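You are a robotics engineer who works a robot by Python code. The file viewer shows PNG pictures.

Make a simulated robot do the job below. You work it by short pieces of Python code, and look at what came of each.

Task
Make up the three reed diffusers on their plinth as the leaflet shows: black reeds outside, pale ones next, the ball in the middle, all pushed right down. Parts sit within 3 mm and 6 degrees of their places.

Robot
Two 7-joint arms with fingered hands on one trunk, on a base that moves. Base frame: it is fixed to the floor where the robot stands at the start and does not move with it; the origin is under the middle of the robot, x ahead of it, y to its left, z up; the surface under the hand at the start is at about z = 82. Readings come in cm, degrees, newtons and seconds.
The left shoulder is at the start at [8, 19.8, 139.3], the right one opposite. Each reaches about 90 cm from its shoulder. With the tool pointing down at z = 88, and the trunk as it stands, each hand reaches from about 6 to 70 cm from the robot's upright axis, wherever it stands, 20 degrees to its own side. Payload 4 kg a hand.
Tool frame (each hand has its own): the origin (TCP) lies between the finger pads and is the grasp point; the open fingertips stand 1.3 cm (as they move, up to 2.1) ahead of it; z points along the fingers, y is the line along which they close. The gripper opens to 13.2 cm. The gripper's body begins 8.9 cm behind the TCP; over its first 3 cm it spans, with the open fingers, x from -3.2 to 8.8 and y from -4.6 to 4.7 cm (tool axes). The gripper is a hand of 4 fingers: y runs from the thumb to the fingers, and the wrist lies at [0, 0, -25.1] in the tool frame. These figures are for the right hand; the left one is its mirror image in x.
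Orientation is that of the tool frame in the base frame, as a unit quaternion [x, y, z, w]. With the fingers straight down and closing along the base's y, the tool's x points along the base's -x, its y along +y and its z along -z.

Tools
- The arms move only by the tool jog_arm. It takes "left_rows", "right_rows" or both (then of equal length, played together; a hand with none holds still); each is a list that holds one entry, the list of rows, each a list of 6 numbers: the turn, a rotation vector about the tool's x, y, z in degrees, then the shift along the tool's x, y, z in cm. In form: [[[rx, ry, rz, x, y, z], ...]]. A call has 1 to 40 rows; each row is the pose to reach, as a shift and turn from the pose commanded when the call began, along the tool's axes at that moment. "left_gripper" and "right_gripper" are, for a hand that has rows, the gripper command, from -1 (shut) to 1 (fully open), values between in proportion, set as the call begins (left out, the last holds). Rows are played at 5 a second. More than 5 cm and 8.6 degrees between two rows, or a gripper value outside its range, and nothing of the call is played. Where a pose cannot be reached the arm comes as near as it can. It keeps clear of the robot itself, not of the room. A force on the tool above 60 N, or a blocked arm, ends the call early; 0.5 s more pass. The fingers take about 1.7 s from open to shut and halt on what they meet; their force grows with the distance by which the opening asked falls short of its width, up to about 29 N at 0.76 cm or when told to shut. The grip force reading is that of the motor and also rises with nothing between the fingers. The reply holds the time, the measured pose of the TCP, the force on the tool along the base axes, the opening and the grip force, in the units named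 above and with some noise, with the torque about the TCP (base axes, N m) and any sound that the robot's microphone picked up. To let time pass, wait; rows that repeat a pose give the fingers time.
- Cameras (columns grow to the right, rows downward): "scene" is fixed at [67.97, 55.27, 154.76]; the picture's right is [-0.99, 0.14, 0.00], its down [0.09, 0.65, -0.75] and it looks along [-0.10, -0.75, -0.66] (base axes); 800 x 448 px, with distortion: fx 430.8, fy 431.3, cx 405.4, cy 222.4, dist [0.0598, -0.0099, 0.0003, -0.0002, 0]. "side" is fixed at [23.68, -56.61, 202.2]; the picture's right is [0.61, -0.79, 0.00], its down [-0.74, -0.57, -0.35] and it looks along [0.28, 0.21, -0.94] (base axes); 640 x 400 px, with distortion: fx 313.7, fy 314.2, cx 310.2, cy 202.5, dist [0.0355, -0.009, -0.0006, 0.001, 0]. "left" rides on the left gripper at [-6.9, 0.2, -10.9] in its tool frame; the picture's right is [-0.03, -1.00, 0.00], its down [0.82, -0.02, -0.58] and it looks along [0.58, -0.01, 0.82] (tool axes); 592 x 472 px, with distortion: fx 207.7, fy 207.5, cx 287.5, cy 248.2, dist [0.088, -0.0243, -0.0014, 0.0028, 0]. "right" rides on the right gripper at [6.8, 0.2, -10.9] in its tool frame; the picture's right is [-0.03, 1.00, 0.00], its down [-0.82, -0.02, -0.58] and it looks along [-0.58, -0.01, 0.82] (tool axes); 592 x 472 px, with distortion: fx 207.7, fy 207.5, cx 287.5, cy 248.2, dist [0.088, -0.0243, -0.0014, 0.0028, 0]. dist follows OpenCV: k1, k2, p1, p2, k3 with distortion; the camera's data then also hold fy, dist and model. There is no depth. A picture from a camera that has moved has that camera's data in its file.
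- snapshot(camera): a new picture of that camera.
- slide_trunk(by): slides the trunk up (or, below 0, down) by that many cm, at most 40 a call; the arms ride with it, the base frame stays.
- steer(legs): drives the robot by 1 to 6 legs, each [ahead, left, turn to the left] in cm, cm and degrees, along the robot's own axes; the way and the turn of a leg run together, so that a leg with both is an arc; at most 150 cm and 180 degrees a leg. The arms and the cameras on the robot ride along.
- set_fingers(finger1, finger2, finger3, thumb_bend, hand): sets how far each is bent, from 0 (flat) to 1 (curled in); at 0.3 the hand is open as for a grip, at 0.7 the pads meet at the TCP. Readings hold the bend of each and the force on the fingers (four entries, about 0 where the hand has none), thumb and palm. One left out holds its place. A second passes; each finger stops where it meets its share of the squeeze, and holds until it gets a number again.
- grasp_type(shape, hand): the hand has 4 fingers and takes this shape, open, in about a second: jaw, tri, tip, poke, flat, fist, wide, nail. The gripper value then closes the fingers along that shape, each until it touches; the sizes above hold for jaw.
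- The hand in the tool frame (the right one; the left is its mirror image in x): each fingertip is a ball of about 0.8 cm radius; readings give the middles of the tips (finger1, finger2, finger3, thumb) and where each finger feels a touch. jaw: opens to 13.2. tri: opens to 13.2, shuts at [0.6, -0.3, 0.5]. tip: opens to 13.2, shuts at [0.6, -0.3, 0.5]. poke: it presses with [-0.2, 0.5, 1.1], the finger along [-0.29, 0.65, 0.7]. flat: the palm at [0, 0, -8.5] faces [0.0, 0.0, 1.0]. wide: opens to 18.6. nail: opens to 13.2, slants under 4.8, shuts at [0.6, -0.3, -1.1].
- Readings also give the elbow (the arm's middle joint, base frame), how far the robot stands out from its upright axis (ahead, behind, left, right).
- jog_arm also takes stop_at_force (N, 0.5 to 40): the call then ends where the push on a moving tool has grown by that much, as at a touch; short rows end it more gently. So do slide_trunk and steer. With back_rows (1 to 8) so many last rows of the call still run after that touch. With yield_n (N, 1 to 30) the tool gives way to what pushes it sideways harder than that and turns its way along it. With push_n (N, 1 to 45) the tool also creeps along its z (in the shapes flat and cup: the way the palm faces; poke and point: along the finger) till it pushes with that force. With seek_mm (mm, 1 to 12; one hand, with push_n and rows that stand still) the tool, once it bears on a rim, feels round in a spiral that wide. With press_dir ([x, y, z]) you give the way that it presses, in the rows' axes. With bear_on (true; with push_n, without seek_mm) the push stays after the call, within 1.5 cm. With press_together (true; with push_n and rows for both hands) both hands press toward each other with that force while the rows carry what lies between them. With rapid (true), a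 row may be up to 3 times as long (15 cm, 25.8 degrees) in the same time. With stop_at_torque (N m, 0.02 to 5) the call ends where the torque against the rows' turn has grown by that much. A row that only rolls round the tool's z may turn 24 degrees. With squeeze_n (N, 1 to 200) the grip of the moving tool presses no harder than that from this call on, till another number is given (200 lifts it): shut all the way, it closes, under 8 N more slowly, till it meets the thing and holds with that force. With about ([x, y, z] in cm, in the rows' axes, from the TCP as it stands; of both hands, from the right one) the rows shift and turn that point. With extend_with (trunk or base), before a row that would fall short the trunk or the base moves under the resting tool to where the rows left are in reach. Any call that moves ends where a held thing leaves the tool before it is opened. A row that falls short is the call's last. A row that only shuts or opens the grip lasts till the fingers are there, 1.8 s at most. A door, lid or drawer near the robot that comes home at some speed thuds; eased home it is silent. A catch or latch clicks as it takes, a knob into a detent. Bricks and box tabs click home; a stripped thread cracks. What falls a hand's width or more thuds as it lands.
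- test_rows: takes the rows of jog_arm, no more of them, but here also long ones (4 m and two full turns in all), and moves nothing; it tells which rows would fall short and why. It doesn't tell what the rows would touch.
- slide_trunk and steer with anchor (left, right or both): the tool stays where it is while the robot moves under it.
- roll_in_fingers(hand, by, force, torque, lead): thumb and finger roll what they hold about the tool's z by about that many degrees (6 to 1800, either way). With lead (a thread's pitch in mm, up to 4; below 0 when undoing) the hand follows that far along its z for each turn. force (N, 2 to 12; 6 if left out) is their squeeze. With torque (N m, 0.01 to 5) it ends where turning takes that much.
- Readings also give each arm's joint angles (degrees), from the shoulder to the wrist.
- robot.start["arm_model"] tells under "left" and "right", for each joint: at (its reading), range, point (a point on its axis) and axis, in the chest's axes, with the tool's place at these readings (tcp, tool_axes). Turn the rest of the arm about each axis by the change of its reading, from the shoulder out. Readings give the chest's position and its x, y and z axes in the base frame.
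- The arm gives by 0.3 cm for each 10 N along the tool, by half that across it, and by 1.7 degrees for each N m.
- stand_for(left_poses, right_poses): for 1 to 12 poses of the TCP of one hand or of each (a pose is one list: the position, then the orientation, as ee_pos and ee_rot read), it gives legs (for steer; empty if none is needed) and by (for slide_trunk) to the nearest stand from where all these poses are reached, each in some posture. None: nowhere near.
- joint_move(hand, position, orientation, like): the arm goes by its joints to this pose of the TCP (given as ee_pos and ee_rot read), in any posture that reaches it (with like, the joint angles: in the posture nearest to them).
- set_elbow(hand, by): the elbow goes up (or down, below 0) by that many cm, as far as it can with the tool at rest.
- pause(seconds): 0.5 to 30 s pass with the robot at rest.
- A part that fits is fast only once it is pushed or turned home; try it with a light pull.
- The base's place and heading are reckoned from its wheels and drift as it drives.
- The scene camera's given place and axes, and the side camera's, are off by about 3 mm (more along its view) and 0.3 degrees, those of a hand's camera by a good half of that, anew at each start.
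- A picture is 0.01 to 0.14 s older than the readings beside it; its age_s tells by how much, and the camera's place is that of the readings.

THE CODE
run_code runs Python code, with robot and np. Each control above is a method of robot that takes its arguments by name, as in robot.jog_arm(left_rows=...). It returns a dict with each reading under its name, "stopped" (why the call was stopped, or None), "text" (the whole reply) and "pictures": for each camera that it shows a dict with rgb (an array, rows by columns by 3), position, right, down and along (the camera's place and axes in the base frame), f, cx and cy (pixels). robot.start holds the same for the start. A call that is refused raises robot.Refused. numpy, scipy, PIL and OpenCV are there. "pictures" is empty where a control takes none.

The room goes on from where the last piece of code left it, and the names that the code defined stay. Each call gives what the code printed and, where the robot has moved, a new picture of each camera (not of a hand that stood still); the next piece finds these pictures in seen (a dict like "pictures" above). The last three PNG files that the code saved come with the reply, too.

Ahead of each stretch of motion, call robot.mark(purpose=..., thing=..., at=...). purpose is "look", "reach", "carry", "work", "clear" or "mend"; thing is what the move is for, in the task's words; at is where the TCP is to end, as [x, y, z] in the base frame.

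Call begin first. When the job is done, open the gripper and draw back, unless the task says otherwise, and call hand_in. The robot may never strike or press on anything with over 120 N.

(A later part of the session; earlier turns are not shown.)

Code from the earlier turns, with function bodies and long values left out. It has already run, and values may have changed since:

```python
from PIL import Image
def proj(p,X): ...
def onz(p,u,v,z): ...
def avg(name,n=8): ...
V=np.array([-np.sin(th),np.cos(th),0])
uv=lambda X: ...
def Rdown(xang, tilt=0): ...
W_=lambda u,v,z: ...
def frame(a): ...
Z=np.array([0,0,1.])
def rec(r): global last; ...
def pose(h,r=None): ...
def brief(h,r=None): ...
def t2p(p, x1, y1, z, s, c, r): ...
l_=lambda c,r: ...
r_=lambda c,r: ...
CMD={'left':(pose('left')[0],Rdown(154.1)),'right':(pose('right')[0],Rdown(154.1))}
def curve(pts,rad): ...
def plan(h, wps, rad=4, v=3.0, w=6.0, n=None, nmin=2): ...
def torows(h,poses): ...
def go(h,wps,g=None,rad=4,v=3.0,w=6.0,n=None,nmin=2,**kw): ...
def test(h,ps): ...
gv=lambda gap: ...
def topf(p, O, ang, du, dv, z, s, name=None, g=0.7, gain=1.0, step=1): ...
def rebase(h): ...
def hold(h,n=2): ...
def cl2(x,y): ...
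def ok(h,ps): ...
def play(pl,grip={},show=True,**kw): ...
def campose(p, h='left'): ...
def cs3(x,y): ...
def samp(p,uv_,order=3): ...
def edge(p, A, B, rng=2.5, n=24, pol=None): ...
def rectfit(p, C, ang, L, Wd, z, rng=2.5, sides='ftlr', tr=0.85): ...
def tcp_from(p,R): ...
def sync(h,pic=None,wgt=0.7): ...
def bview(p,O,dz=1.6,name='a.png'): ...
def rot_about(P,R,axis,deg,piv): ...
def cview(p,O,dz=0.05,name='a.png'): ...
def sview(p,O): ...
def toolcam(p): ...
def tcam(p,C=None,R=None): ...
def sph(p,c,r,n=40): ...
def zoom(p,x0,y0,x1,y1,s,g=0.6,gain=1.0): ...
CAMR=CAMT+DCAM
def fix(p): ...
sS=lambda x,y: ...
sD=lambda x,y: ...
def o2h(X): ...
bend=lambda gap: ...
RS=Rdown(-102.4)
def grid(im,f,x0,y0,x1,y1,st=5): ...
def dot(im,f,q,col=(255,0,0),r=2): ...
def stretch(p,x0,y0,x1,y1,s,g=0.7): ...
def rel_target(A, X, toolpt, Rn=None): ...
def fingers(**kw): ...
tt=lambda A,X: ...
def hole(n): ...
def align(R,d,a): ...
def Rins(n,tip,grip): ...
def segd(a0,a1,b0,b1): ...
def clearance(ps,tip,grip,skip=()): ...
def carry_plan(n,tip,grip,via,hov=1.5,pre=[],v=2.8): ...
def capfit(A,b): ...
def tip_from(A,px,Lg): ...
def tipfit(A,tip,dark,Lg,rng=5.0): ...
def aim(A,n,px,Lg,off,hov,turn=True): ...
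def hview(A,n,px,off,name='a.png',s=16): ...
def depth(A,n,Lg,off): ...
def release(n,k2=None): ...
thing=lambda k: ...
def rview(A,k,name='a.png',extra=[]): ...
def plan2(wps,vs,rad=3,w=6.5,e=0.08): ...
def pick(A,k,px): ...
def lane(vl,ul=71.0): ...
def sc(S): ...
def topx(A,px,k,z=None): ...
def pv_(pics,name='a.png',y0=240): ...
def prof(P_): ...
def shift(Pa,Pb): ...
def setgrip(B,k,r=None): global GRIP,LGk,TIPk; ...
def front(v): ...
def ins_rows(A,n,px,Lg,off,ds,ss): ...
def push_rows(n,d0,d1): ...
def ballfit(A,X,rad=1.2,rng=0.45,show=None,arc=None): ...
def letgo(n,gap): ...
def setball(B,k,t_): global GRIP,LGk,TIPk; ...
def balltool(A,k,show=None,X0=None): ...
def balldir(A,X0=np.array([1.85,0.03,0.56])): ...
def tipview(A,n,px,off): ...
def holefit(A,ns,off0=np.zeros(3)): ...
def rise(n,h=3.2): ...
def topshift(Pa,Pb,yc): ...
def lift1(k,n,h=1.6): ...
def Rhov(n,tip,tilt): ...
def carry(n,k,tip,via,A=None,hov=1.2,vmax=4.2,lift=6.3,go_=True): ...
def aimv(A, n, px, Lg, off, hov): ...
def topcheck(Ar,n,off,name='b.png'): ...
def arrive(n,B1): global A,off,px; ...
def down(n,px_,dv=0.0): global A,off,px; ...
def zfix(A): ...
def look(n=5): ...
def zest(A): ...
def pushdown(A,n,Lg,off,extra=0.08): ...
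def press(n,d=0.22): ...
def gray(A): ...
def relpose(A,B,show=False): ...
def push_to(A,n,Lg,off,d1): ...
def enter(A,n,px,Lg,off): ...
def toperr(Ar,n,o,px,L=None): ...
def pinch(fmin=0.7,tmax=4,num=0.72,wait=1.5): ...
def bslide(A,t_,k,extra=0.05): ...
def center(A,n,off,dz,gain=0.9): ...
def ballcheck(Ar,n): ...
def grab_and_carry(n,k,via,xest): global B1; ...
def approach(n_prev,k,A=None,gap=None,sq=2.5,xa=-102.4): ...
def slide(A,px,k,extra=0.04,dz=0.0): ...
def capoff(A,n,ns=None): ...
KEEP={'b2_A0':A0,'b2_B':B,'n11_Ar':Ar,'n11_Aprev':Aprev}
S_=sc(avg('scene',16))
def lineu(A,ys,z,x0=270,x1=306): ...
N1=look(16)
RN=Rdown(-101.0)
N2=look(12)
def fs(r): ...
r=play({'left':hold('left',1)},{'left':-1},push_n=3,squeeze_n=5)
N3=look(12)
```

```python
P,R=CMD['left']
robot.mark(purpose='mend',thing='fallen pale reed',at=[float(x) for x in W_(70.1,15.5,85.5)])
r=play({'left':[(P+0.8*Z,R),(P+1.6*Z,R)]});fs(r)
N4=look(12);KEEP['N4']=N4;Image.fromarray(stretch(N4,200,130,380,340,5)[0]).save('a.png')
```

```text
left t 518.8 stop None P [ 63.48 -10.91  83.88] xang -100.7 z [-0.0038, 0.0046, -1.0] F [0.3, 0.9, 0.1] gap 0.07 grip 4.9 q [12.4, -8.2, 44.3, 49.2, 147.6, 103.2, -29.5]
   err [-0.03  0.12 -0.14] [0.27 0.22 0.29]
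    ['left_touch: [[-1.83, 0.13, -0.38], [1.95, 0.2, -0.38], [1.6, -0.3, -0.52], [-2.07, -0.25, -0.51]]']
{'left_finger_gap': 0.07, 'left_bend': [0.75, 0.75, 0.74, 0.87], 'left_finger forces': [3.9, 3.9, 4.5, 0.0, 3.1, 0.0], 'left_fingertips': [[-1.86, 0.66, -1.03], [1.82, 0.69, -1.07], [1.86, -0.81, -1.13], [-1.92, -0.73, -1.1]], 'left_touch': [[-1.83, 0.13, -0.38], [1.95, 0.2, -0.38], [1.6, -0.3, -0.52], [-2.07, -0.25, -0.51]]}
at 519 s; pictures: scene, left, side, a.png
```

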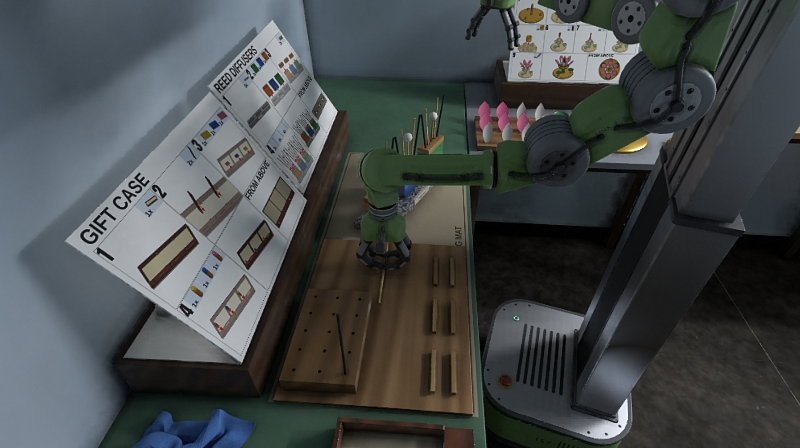

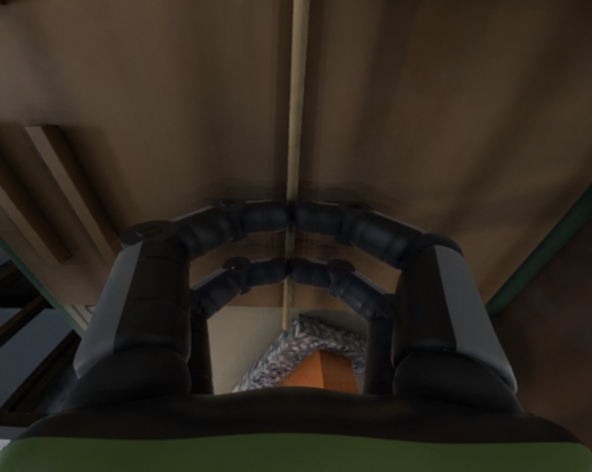

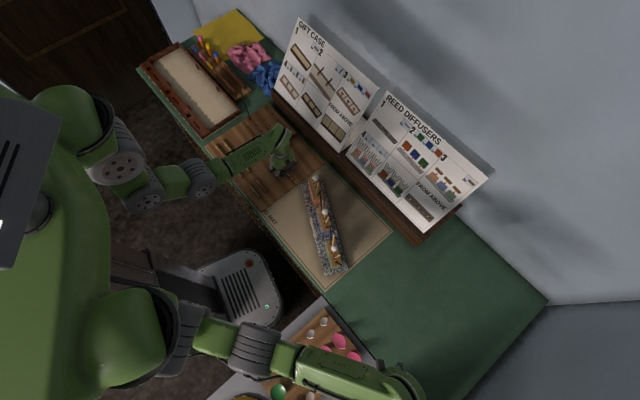

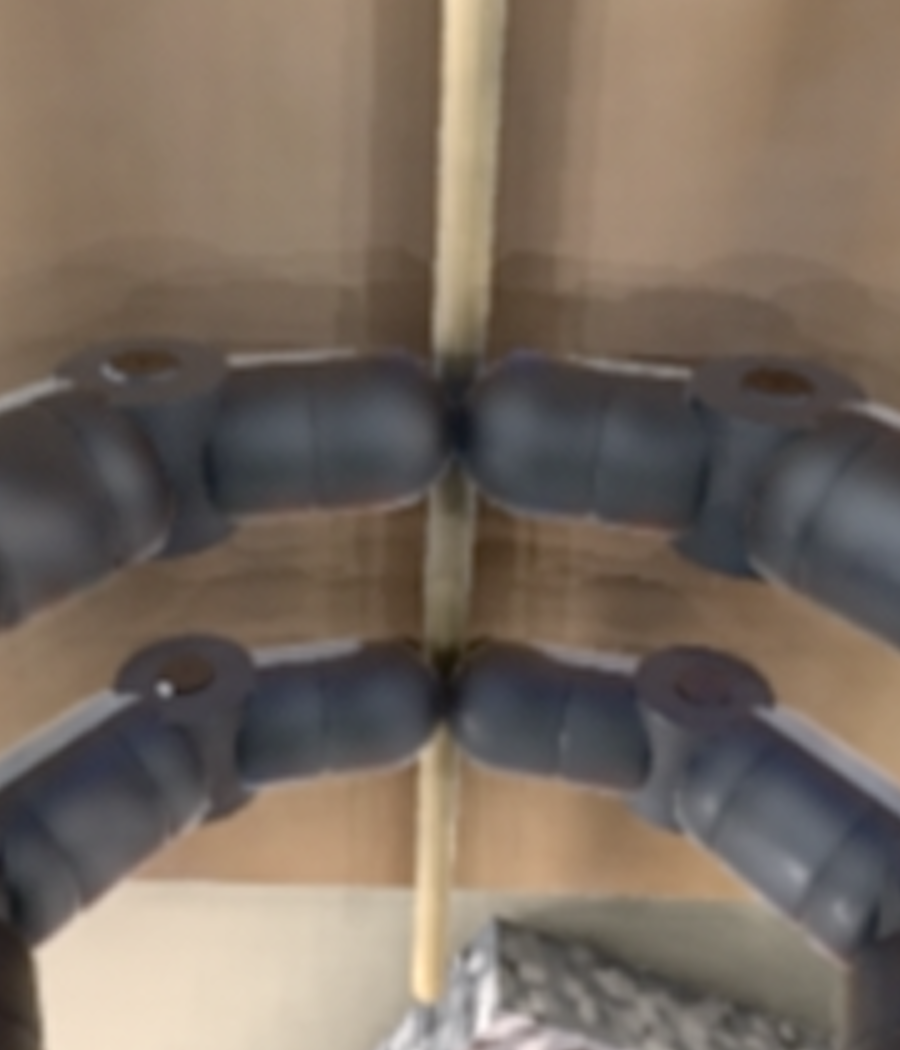

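```python
pc=tcam(N4,CAMR)
e1_=onz(pc,285.4,329.5,-0.35);e2_=onz(pc,301.0,10,-0.35);print(e1_,e2_)
P,R=CMD['left']
vT=6.3+e1_[0]
T_=W_(70.1,vT,85.55)
Rp=Rdown(-102.4)
wps=[(P+3.2*Z+0.6*V,R),(W_(69.0,vT-2.5,87.6),Rp),(T_+1.6*Z,Rp),(T_+0.5*Z,Rp)]
ps=plan2(wps,[0.9,1.2,2.0,1.0,0.6],rad=1.5,e=0.1)
for p_,_ in ps: print(uv(p_))
if ok('left',ps):
    r=play({'left':ps});fs(r)
    N5=look(12);KEEP['N5']=N5
```

```text
[ 9.09  0.02 -0.35] [-8.75 -0.13 -0.35]
[64.4   2.93 84.34]
[64.4   3.09 85.24]
[64.42  3.34 86.27]
[64.71  4.08 87.1 ]
[65.25  5.21 87.29]
[65.85  6.44 87.34]
[66.5   7.78 87.39]
[67.21  9.22 87.45]
[67.97 10.78 87.52]
[68.79 12.47 87.55]
[69.52 14.07 87.39]
[69.96 15.08 86.95]
[70.1  15.38 86.28]
[70.1  15.39 86.05]
left t 521.8 stop None P [71.45 -0.   85.95] xang -101.8 z [0.0, 0.0, -1.0] F [1.6, 0.4, -0.5] gap 0.07 grip 4.7 q [27.9, 9.4, 37.5, 37.2, 148.7, 101.2, -45.3]
   err [-0.32  0.02 -0.1 ] [0.   0.   0.63]
    ['left_touch: [[-1.69, 0.05, -0.4], [2.1, 0.18, -0.51], [1.56, -0.25, -0.54], [-2.13, -0.29, -0.51]]']
{'left_finger_gap': 0.07, 'left_bend': [0.75, 0.75, 0.74, 0.87], 'left_finger forces': [4.0, 3.8, 4.9, 0.1, 3.3, 0.0], 'left_fingertips': [[-1.86, 0.66, -1.03], [1.82, 0.69, -1.07], [1.86, -0.81, -1.13], [-1.92, -0.73, -1.1]], 'left_touch': [[-1.69, 0.05, -0.4], [2.1, 0.18, -0.51], [1.56, -0.25, -0.54], [-2.13, -0.29, -0.51]]}
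at 522 s; pictures: scene, left, side
```

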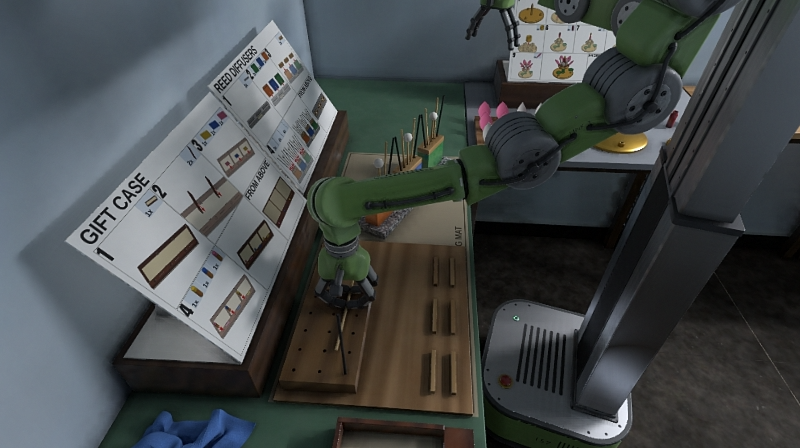

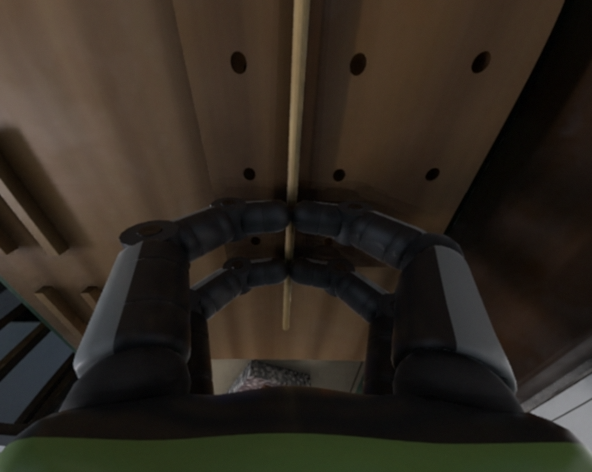

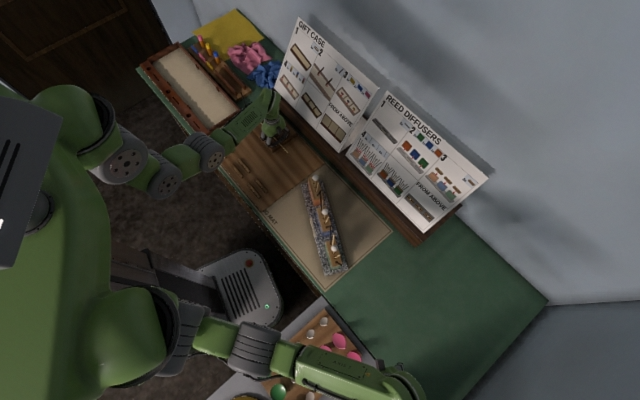

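```python
r=play({'left':hold('left',6)},push_n=2.5);fs(r)
N6=look(16);KEEP['N6']=N6;print(N6['tcp'])
```

```text
left t 523.3 stop None P [71.55 -0.05 85.44] xang -101.8 z [0.0044, 0.001, -1.0] F [-0.9, 0.1, 2.4] gap 0.06 grip 5.1 q [27.9, 9.8, 36.6, 37.0, 149.2, 100.1, -44.7]
   err [-0.22 -0.03 -0.61] [ 0.05 -0.25  0.63]
    ['left_mean force: [0.23, -0.1, 0.52]', 'left_touch: [[-1.64, 0.12, -0.53], [1.92, 0.07, -0.48], [1.81, -0.34, -0.52], [-2.02, -0.28, -0.61]]']
{'left_finger_gap': 0.06, 'left_bend': [0.75, 0.75, 0.74, 0.87], 'left_finger forces': [4.1, 4.5, 5.6, 0.1, 3.6, 0.0], 'left_fingertips': [[-1.86, 0.66, -1.03], [1.82, 0.69, -1.07], [1.86, -0.81, -1.13], [-1.92, -0.73, -1.1]], 'left_touch': [[-1.64, 0.12, -0.53], [1.92, 0.07, -0.48], [1.81, -0.34, -0.52], [-2.02, -0.28, -0.61]]}
[71.69  0.07 85.51]
at 523 s; pictures: scene, left, side
```

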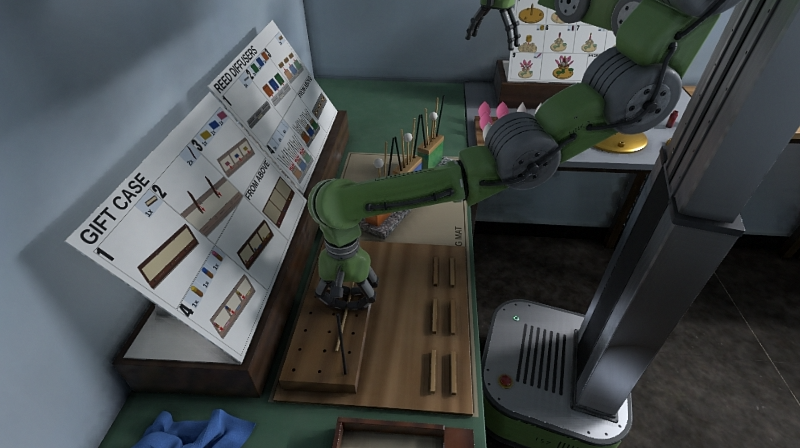

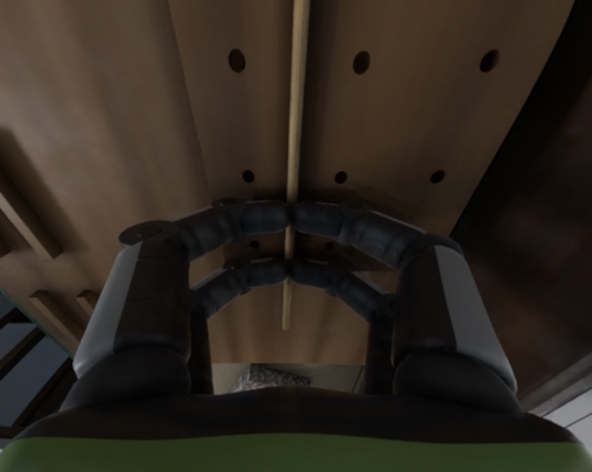

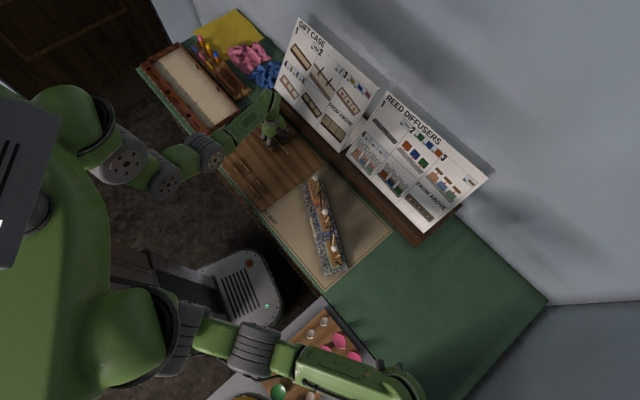

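```python
r=play({'left':hold('left',1)},{'left':gv(1.6)});fs(r)
N7=look(16);KEEP['N7']=N7;Image.fromarray(stretch(N7,200,130,380,340,5)[0]).save('a.png')
```

```text
left t 524.8 stop None P [71.54 -0.09 85.41] xang -101.8 z [0.0016, 0.0013, -1.0] F [-0.5, 0.1, 2.8] gap 1.96 grip 5.0 q [27.9, 9.9, 36.6, 37.0, 149.2, 100.1, -44.7]
   err [-0.01 -0.04 -0.03] [ 0.07 -0.09  0.63]
    ['left_mean force: [-0.15, 0.24, 2.44]', 'left_touch: [[-1.76, 1.81, -0.3], [1.84, 1.78, -0.26], [1.77, -1.87, -0.28], [-1.93, -1.63, -0.31]]']
{'left_finger_gap': 1.96, 'left_bend': [0.69, 0.69, 0.69, 0.55], 'left_finger forces': [0.9, 1.0, 1.0, 0.0, 0.5, 0.0], 'left_fingertips': [[-1.78, 1.92, -1.02], [1.9, 1.86, -1.06], [1.8, -1.89, -1.11], [-1.83, -1.61, -1.16]], 'left_touch': [[-1.76, 1.81, -0.3], [1.84, 1.78, -0.26], [1.77, -1.87, -0.28], [-1.93, -1.63, -0.31]]}
at 525 s; pictures: scene, left, side, a.png
```

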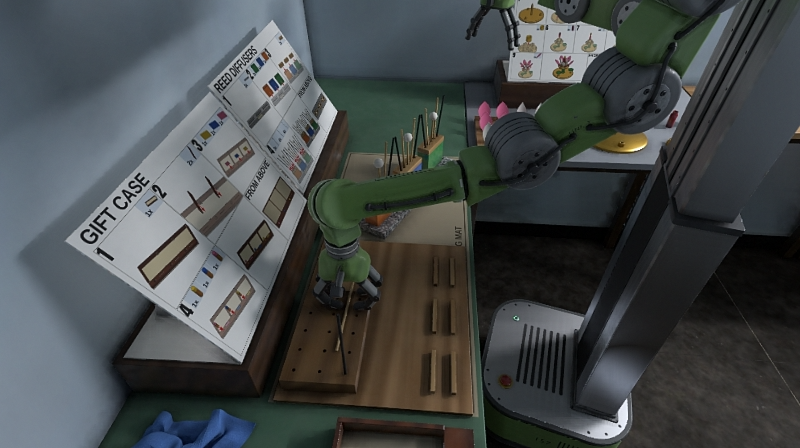

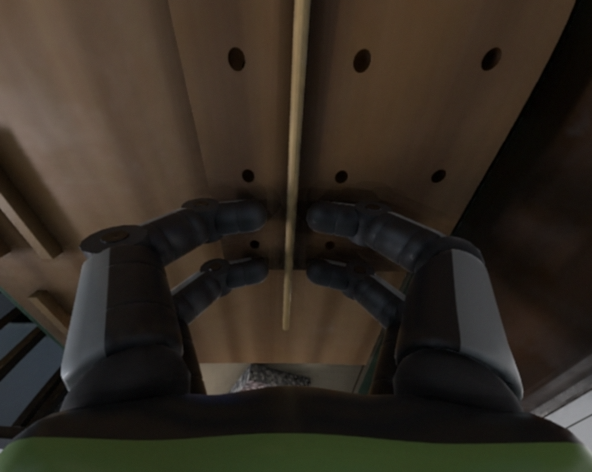

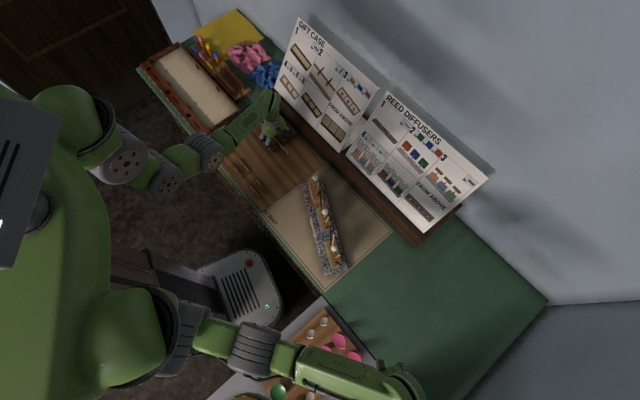

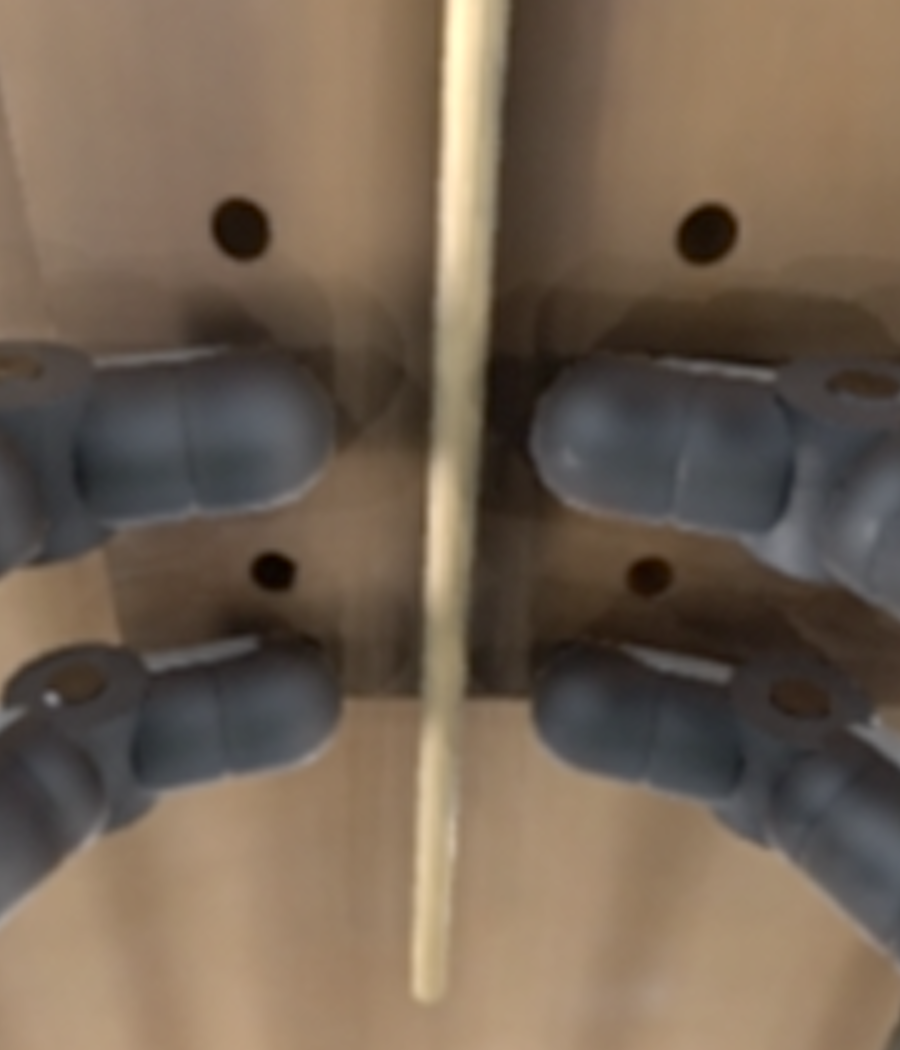

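```python
def blob(A,px,r=12):
    g=np.asarray(A['rgb'],float)[...,0];x,y=px
    for it in range(3):
        xi,yi=int(round(x)),int(round(y));y0_=max(yi-r,1);sub=g[y0_:yi+r+1,xi-r:xi+r+1]
        bg=np.median(np.r_[sub[0],sub[-1],sub[:,0],sub[:,-1]]);lo=np.percentile(sub,4)
        w=np.clip(((bg-sub)/(bg-lo)-0.25)/0.4,0,1)
        yy,xx=np.mgrid[y0_:yi+r+1,xi-r:xi+r+1];x,y=(w*xx).sum()/w.sum(),(w*yy).sum()/w.sum()
    return np.array([x,y])
hp=[blob(N7,p,r) for p,r in [((236,59),16),((362,61),16),((491,59),17),((248,176),10),((341,177),10),((438,176),11),((254.5,244),7),((330,245),7)]]
Zs=N7['tcp'][2]+0.29
HX=np.array([onz(N7,p[0],p[1],Zs) for p in hp])
for p,X in zip(hp,HX): print(p,uv(X))
HU=np.array([uv(X) for X in HX])
print('u spacing',np.diff(HU[:3,0]),np.diff(HU[3:6,0]),np.diff(HU[6:,0]),'v spacing',HU[:2,1]-HU[3:5,1],HU[3:5,1]-HU[6:,1])
RE=onz(N7,285.6,330.3,Zs+0.48)-0.24*Z;RM=onz(N7,300.5,20,Zs+0.24);print('end',uv(RE),'far',uv(RM),tt(N7,RE))
im,f=stretch(N7,272,310,300,338,14);grid(im,f,272,310,300,338,2);im2,f=stretch(N7,286,6,314,34,14);grid(im2,f,286,6,314,34,2);Image.fromarray(np.hstack([im,im2])).save('b.png')
dr=(RE-RM)/np.linalg.norm(RE-RM);print(np.degrees(np.arctan2(dr[1],dr[0])))
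```

```text
[236.02  58.78] [67.79 22.96 85.77]
[361.49  60.48] [72.34 23.05 85.77]
[490.18  58.86] [76.89 23.14 85.77]
[247.6  175.74] [67.86 18.9  85.77]
[340.75 177.33] [72.43 18.97 85.77]
[437.86 175.8 ] [76.97 19.09 85.77]
[252.9  247.02] [67.85 14.64 85.77]
[329.82 247.5 ] [72.56 14.77 85.77]
u spacing [4.55 4.54] [4.56 4.55] [4.71] v spacing [4.06 4.09] [4.26 4.2 ]
end [70.09  6.89 86.01] far [70.05 23.92 86.01] [ 8.53  0.01 -0.55]
-102.26695517743093
at 525 s; pictures: b.png
```

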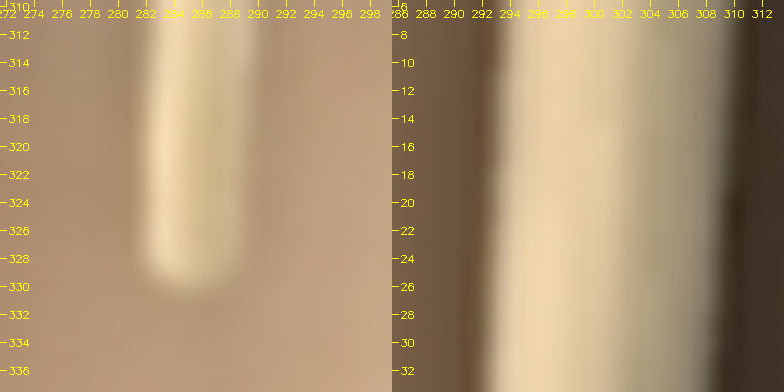

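```python
print('edge',uv(onz(N7,275,269.5,Zs)))
P,R=CMD['left']
Ef=W_(70.0,6.9+1.05+1.8,86.38)
robot.mark(purpose='mend',thing='fallen pale reed',at=[float(x) for x in Ef])
wps=[(P+1.6*Z,R),(Ef+2.1*Z-0.2*V,RS)]
ps=plan2(wps,[0.8,1.4,1.2],rad=1.5,e=0.15)
if ok('left',ps):
    r=play({'left':ps})
    r=rec(robot.grasp_type(shape='jaw',hand='left'));fs(r)
    r=go('left',[(Ef+0.6*Z-0.2*V,RS),(Ef+0.3*Z-0.15*V,RS)],g=gv(1.6),n=8,squeeze_n=2.5);fs(r)
    N8=look(16);KEEP['N8']=N8
```

```text
edge [69.2  12.87 85.77]
left t 525.7 stop stopped in row 2 (left hand): the held thing left the tool; the commanded pose is now the measured one P [71.5  -0.1  85.43] xang -101.8 z [0.0016, 0.0013, -1.0] F [0.0, 0.3, 1.9] gap 1.51 grip 0.0 q [27.9, 9.7, 36.7, 37.1, 149.1, 100.3, -44.7]
   err [ 1.08  5.6  -3.05] [ 0.07 -0.09  0.63]
    ['left_touch: [[-1.81, 1.58, -0.25], [1.88, 1.57, -0.32], -, -]', 'stopped in row 2 (left hand): the held thing left the tool; the commanded pose is now the measured one']
{'left_finger_gap': 12.51, 'left_bend': [0.32, 0.32, 0.31, 0.33], 'left_finger forces': [0.0, 0.0, 10.6, 0.2, 10.6, 0.1], 'left_fingertips': [[-1.84, 7.11, 0.58], [1.75, 7.01, 0.66], [1.81, -7.27, 0.59], [-1.86, -7.15, 0.63]], 'left_touch': [None, None, [1.97, -7.72, 1.07], [-1.83, -7.29, 1.1]]}
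left t 528.8 stop None P [70.71 -5.51 86.9 ] xang -101.9 z [0.0003, 0.0028, -1.0] F [0.8, 0.4, 0.6] gap 3.58 grip 2.6 q [21.1, 5.7, 40.4, 40.7, 147.0, 104.8, -40.1]
   err [0.28 0.15 0.22] [ 0.16 -0.02  0.47]
{'left_finger_gap': 3.58, 'left_bend': [0.46, 0.64, 0.64, 0.6], 'left_finger forces': [0.0, 0.0, 0.1, 0.0, 0.1, 0.0], 'left_fingertips': [[-1.79, 4.75, 0.48], [1.84, 1.61, 0.47], [1.76, -1.85, 0.49], [-1.87, -2.27, 0.48]]}
at 529 s; pictures: scene, left, side
```

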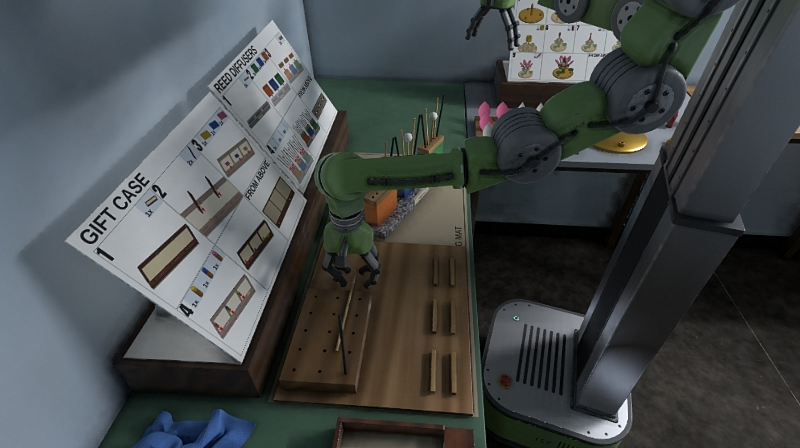

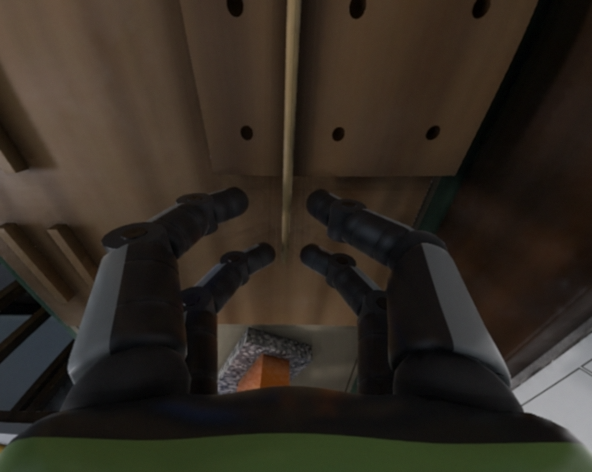

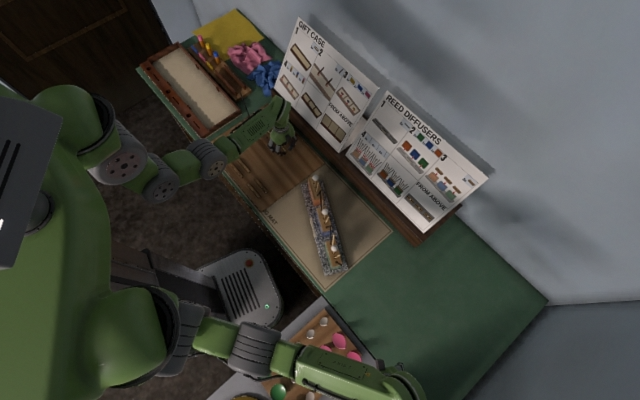

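```python
r=rec(robot.pause(seconds=0.5));fs(r)
N8=look(16);KEEP['N8']=N8
S2_=sc(avg('scene',12))
a_=stretch(S_,260,280,490,430,4)[0];b_=stretch(S2_,260,280,490,430,4)[0]
Image.fromarray(np.vstack([a_,b_])).save('b.png')
Image.fromarray(stretch(N8,200,100,380,300,5)[0]).save('a.png')
hp=[blob(N8,p,r_) for p,r_ in [((246,132),11),((338,134),11),((433,132),11)]]
for p in hp: print(p,uv(onz(N8,p[0],p[1],85.75)))
print(uv(N8['tcp']))
```

```text
{'left_finger_gap': 1.84, 'left_bend': [0.62, 0.67, 0.67, 0.65], 'left_finger forces': [0.0, 0.1, 0.0, 0.0, 0.1, 0.0], 'left_fingertips': [[-1.79, 2.12, 0.39], [1.8, 1.28, 0.41], [1.84, -1.26, 0.41], [-1.91, -1.36, 0.5]]}
[246.21 132.53] [67.85 14.83 85.75]
[337.89 133.72] [72.41 14.92 85.75]
[432.35 132.37] [76.96 15.01 85.75]
[70.16  9.73 86.98]
at 530 s; pictures: scene, left, side, b.png, a.png
```

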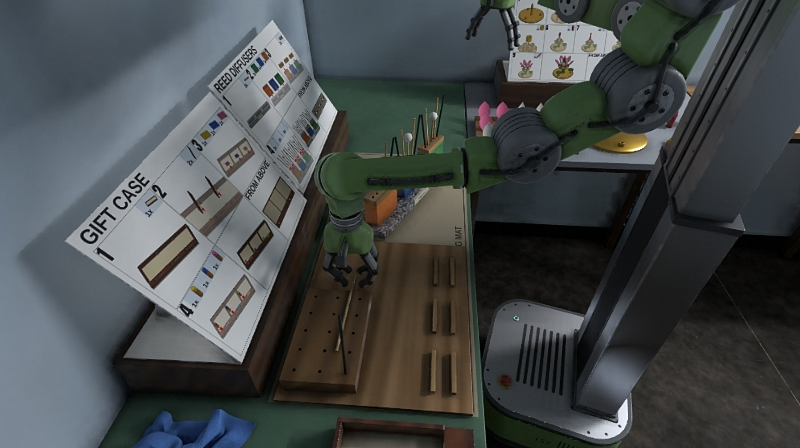

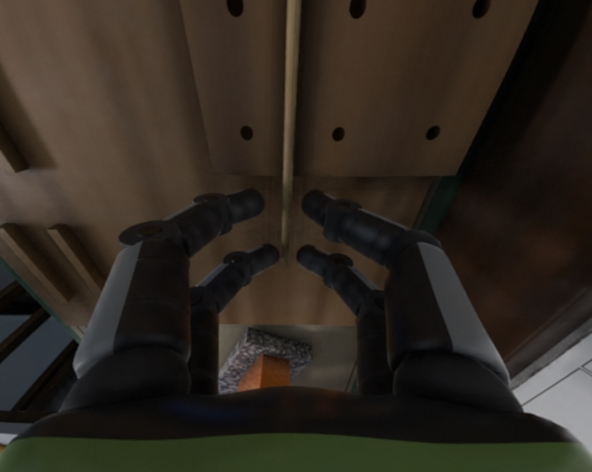

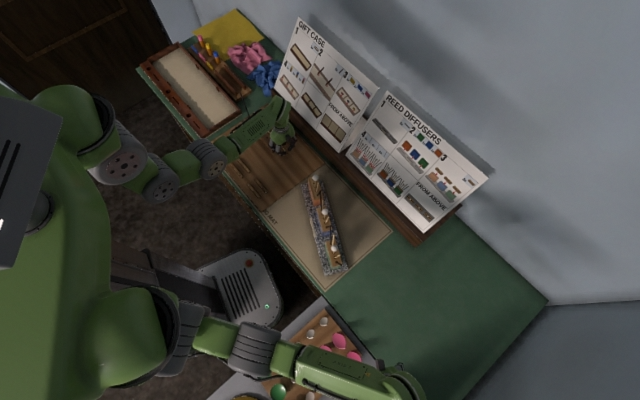

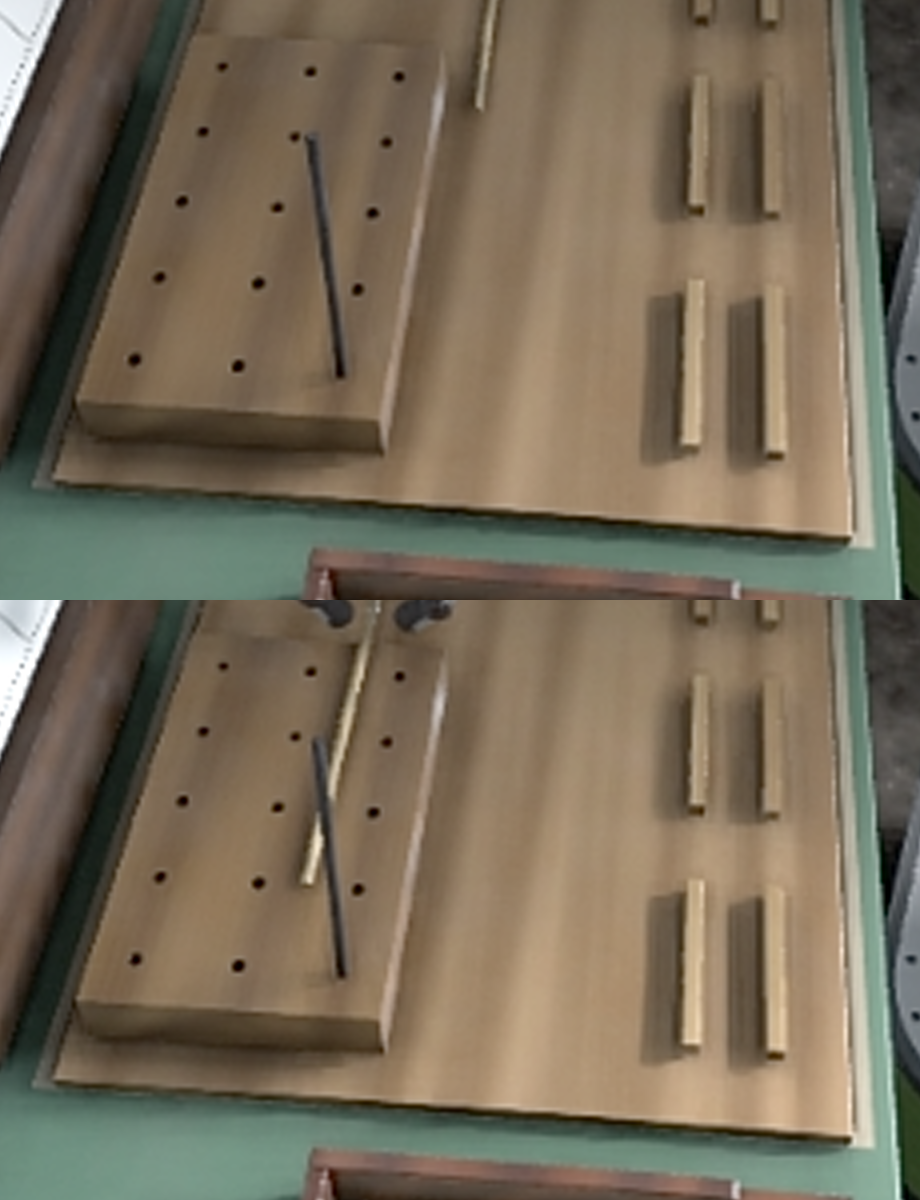

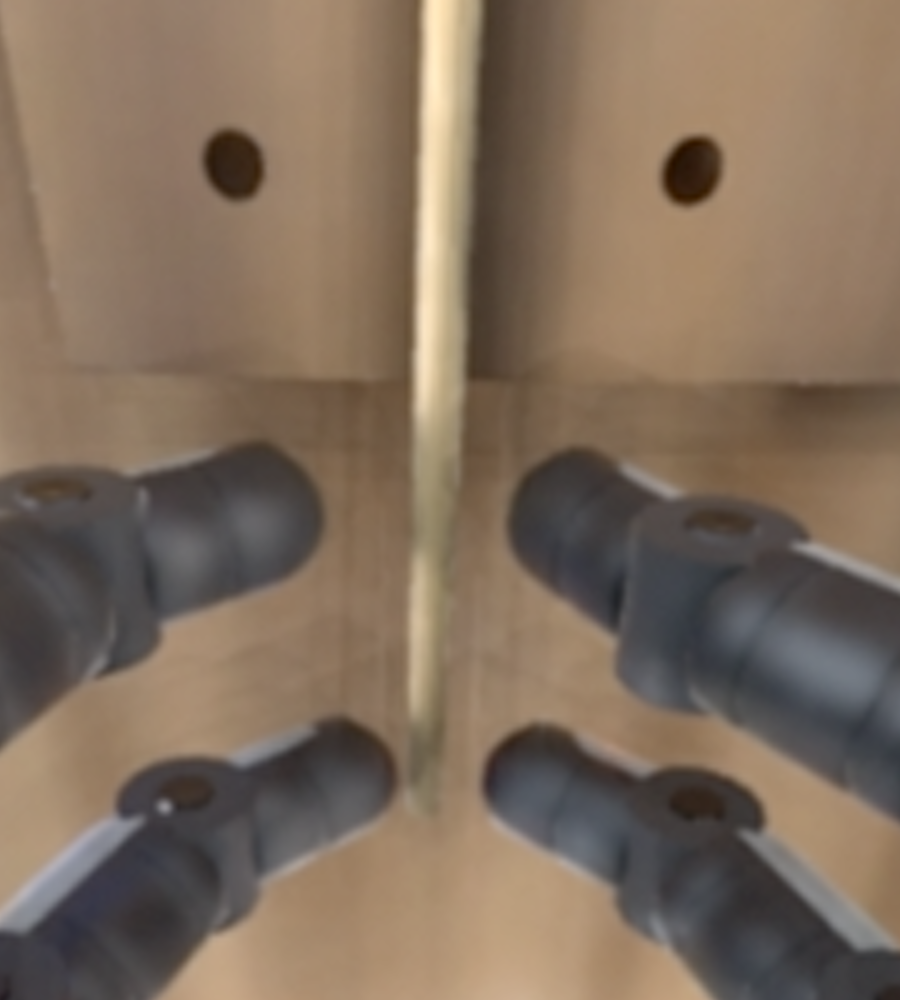

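```python
def blockz(A,guess=[(67.85,14.83),(72.41,14.92),(76.96,15.01)],r_=11):
    ps_=[blob(A,proj(A,W_(u_,v_,85.75)),r_) for u_,v_ in guess]
    Xs=[onz(A,p[0],p[1],85.75) for p in ps_];s=np.linalg.norm(Xs[2]-Xs[0])/2
    zc=A['position'][2];zp=zc-(zc-85.75)*4.548/s
    print('spacing %.3f plane z %.3f tcp above %.3f'%(s,zp,A['tcp'][2]-zp));return zp
print(np.linalg.norm(HX[2]-HX[0])/2,np.linalg.norm(HX[5]-HX[3])/2)
zp=blockz(N8)
E_=onz(N8,284.6,263.0,zp+0.49)-0.245*Z;M_=onz(N8,287.6,178,zp+0.245)
te,tm=tt(N8,E_),tt(N8,M_);print(te,tm)
tp=te+(tm-te)*1.08/np.linalg.norm(tm-te);print('pinch point',tp)
P,R=CMD['left'];d=tp-np.array([1.8,0.02,0.40]);print(d)
r=go('left',[(P+R@d,R)],v=0.6,nmin=2);fs(r)
N9=look(16);KEEP['N9']=N9;zp=blockz(N9)
Image.fromarray(stretch(N9,200,100,380,300,5)[0]).save('a.png')
im,f=stretch(N9,270,240,306,280,16);grid(im,f,270,240,306,280,2);Image.fromarray(im).save('b.png')
print('reed tool z',tt(N9,np.r_[(N9['tcp']+N9['R']@np.array([1.8,0,0.4]))[:2],zp+0.245]))
```

```text
4.548545857259749 4.557195312047287
spacing 4.556 plane z 85.772 tcp above 1.207
[2.8  0.21 0.96] [-3.07  0.14  0.97]
pinch point [1.72 0.19 0.96]
[-0.08  0.17  0.56]
left t 530.7 stop None P [70.34 -5.32 86.58] xang -101.8 z [0.0031, 0.0025, -1.0] F [-0.5, -0.3, -0.4] gap 1.47 grip 0.1 q [21.3, 5.7, 39.7, 40.7, 147.5, 103.8, -39.8]
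   err [0.06 0.22 0.46] [ 0.14 -0.18  0.63]
{'left_finger_gap': 1.47, 'left_bend': [0.65, 0.65, 0.65, 0.66], 'left_finger forces': [0.0, 0.1, 0.1, 0.0, 0.1, 0.1], 'left_fingertips': [[-1.82, 1.59, 0.61], [1.8, 1.55, 0.53], [1.79, -1.64, 0.6], [-1.88, -1.6, 0.62]]}
spacing 4.594 plane z 85.866 tcp above 0.635
reed tool z [ 1.8  -0.    0.39]
at 531 s; pictures: scene, left, side, a.png, b.png
```

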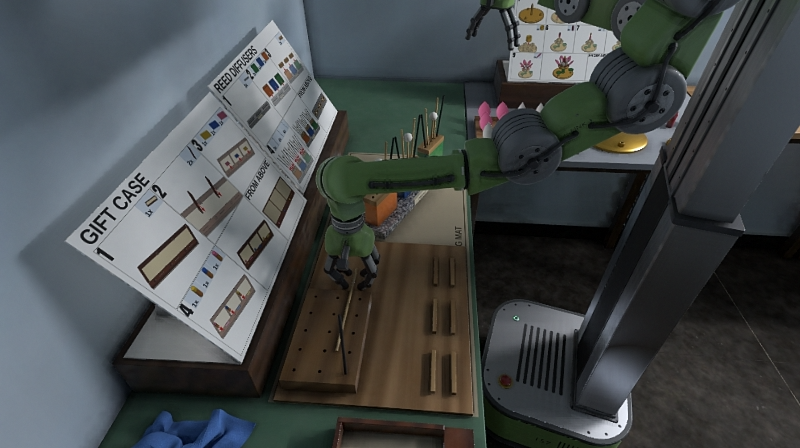

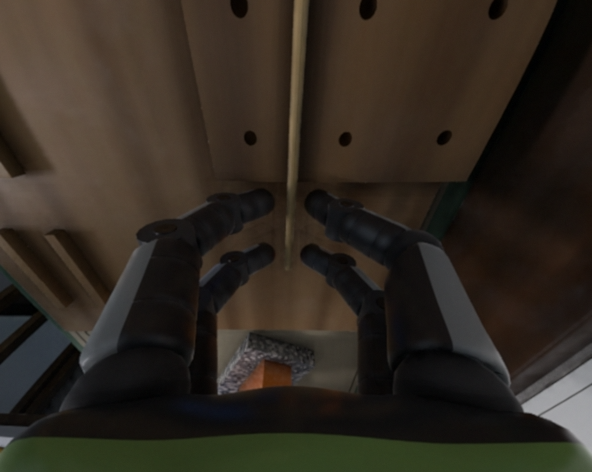

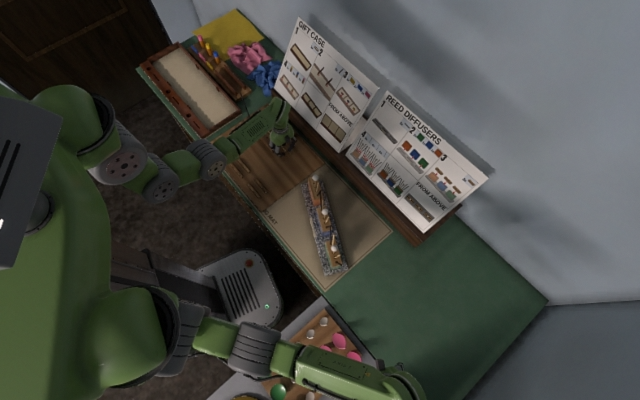

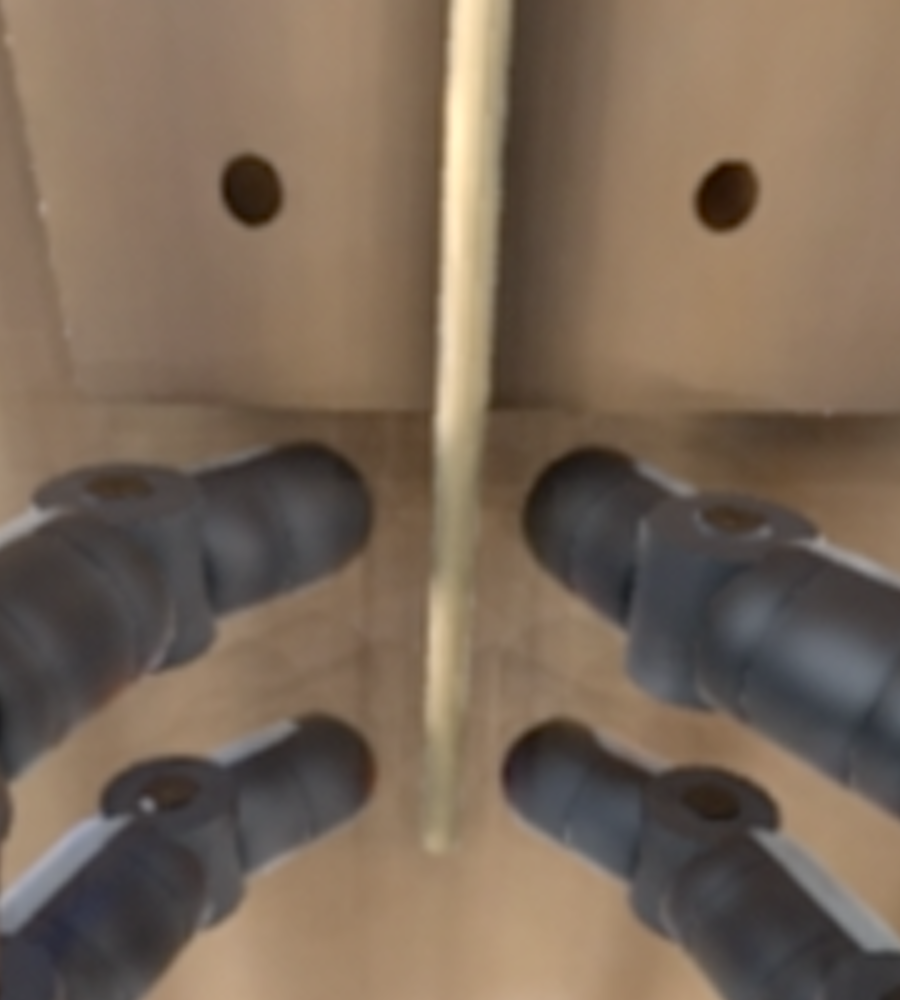

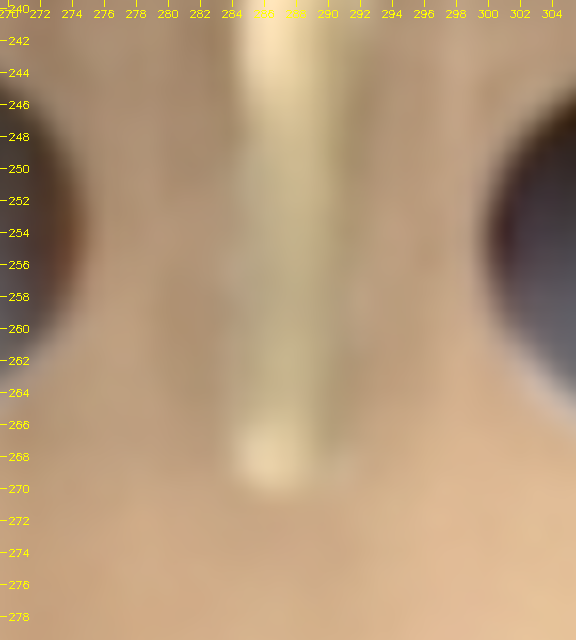

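```python
E_=onz(N9,287.4,270.0,zp+0.49)-0.245*Z;te=tt(N9,E_);print('end in tool',te)
g=pinch();print(g)
N10=look(16);KEEP['N10']=N10;zp=blockz(N10)
ims=[]
for P_ in (N9,N10):
    im,f=stretch(P_,270,240,306,280,14);grid(im,f,270,240,306,280,2);ims.append(im)
Image.fromarray(np.hstack(ims)).save('b.png')
```

```text
end in tool [2.95 0.   0.39]
pinch 533.5 0 [0.0, 1.1, 1.1, 0.0, 0.0, 0.0] [[1.79, 0.92, 0.48], [1.83, -0.98, 0.4]] [None, [1.78, 0.27, 0.29], [1.83, -0.21, 0.26], None]
[1.81 0.03 0.28]
spacing 4.593 plane z 85.863 tcp above 0.638
at 533 s; pictures: scene, side, b.png
```

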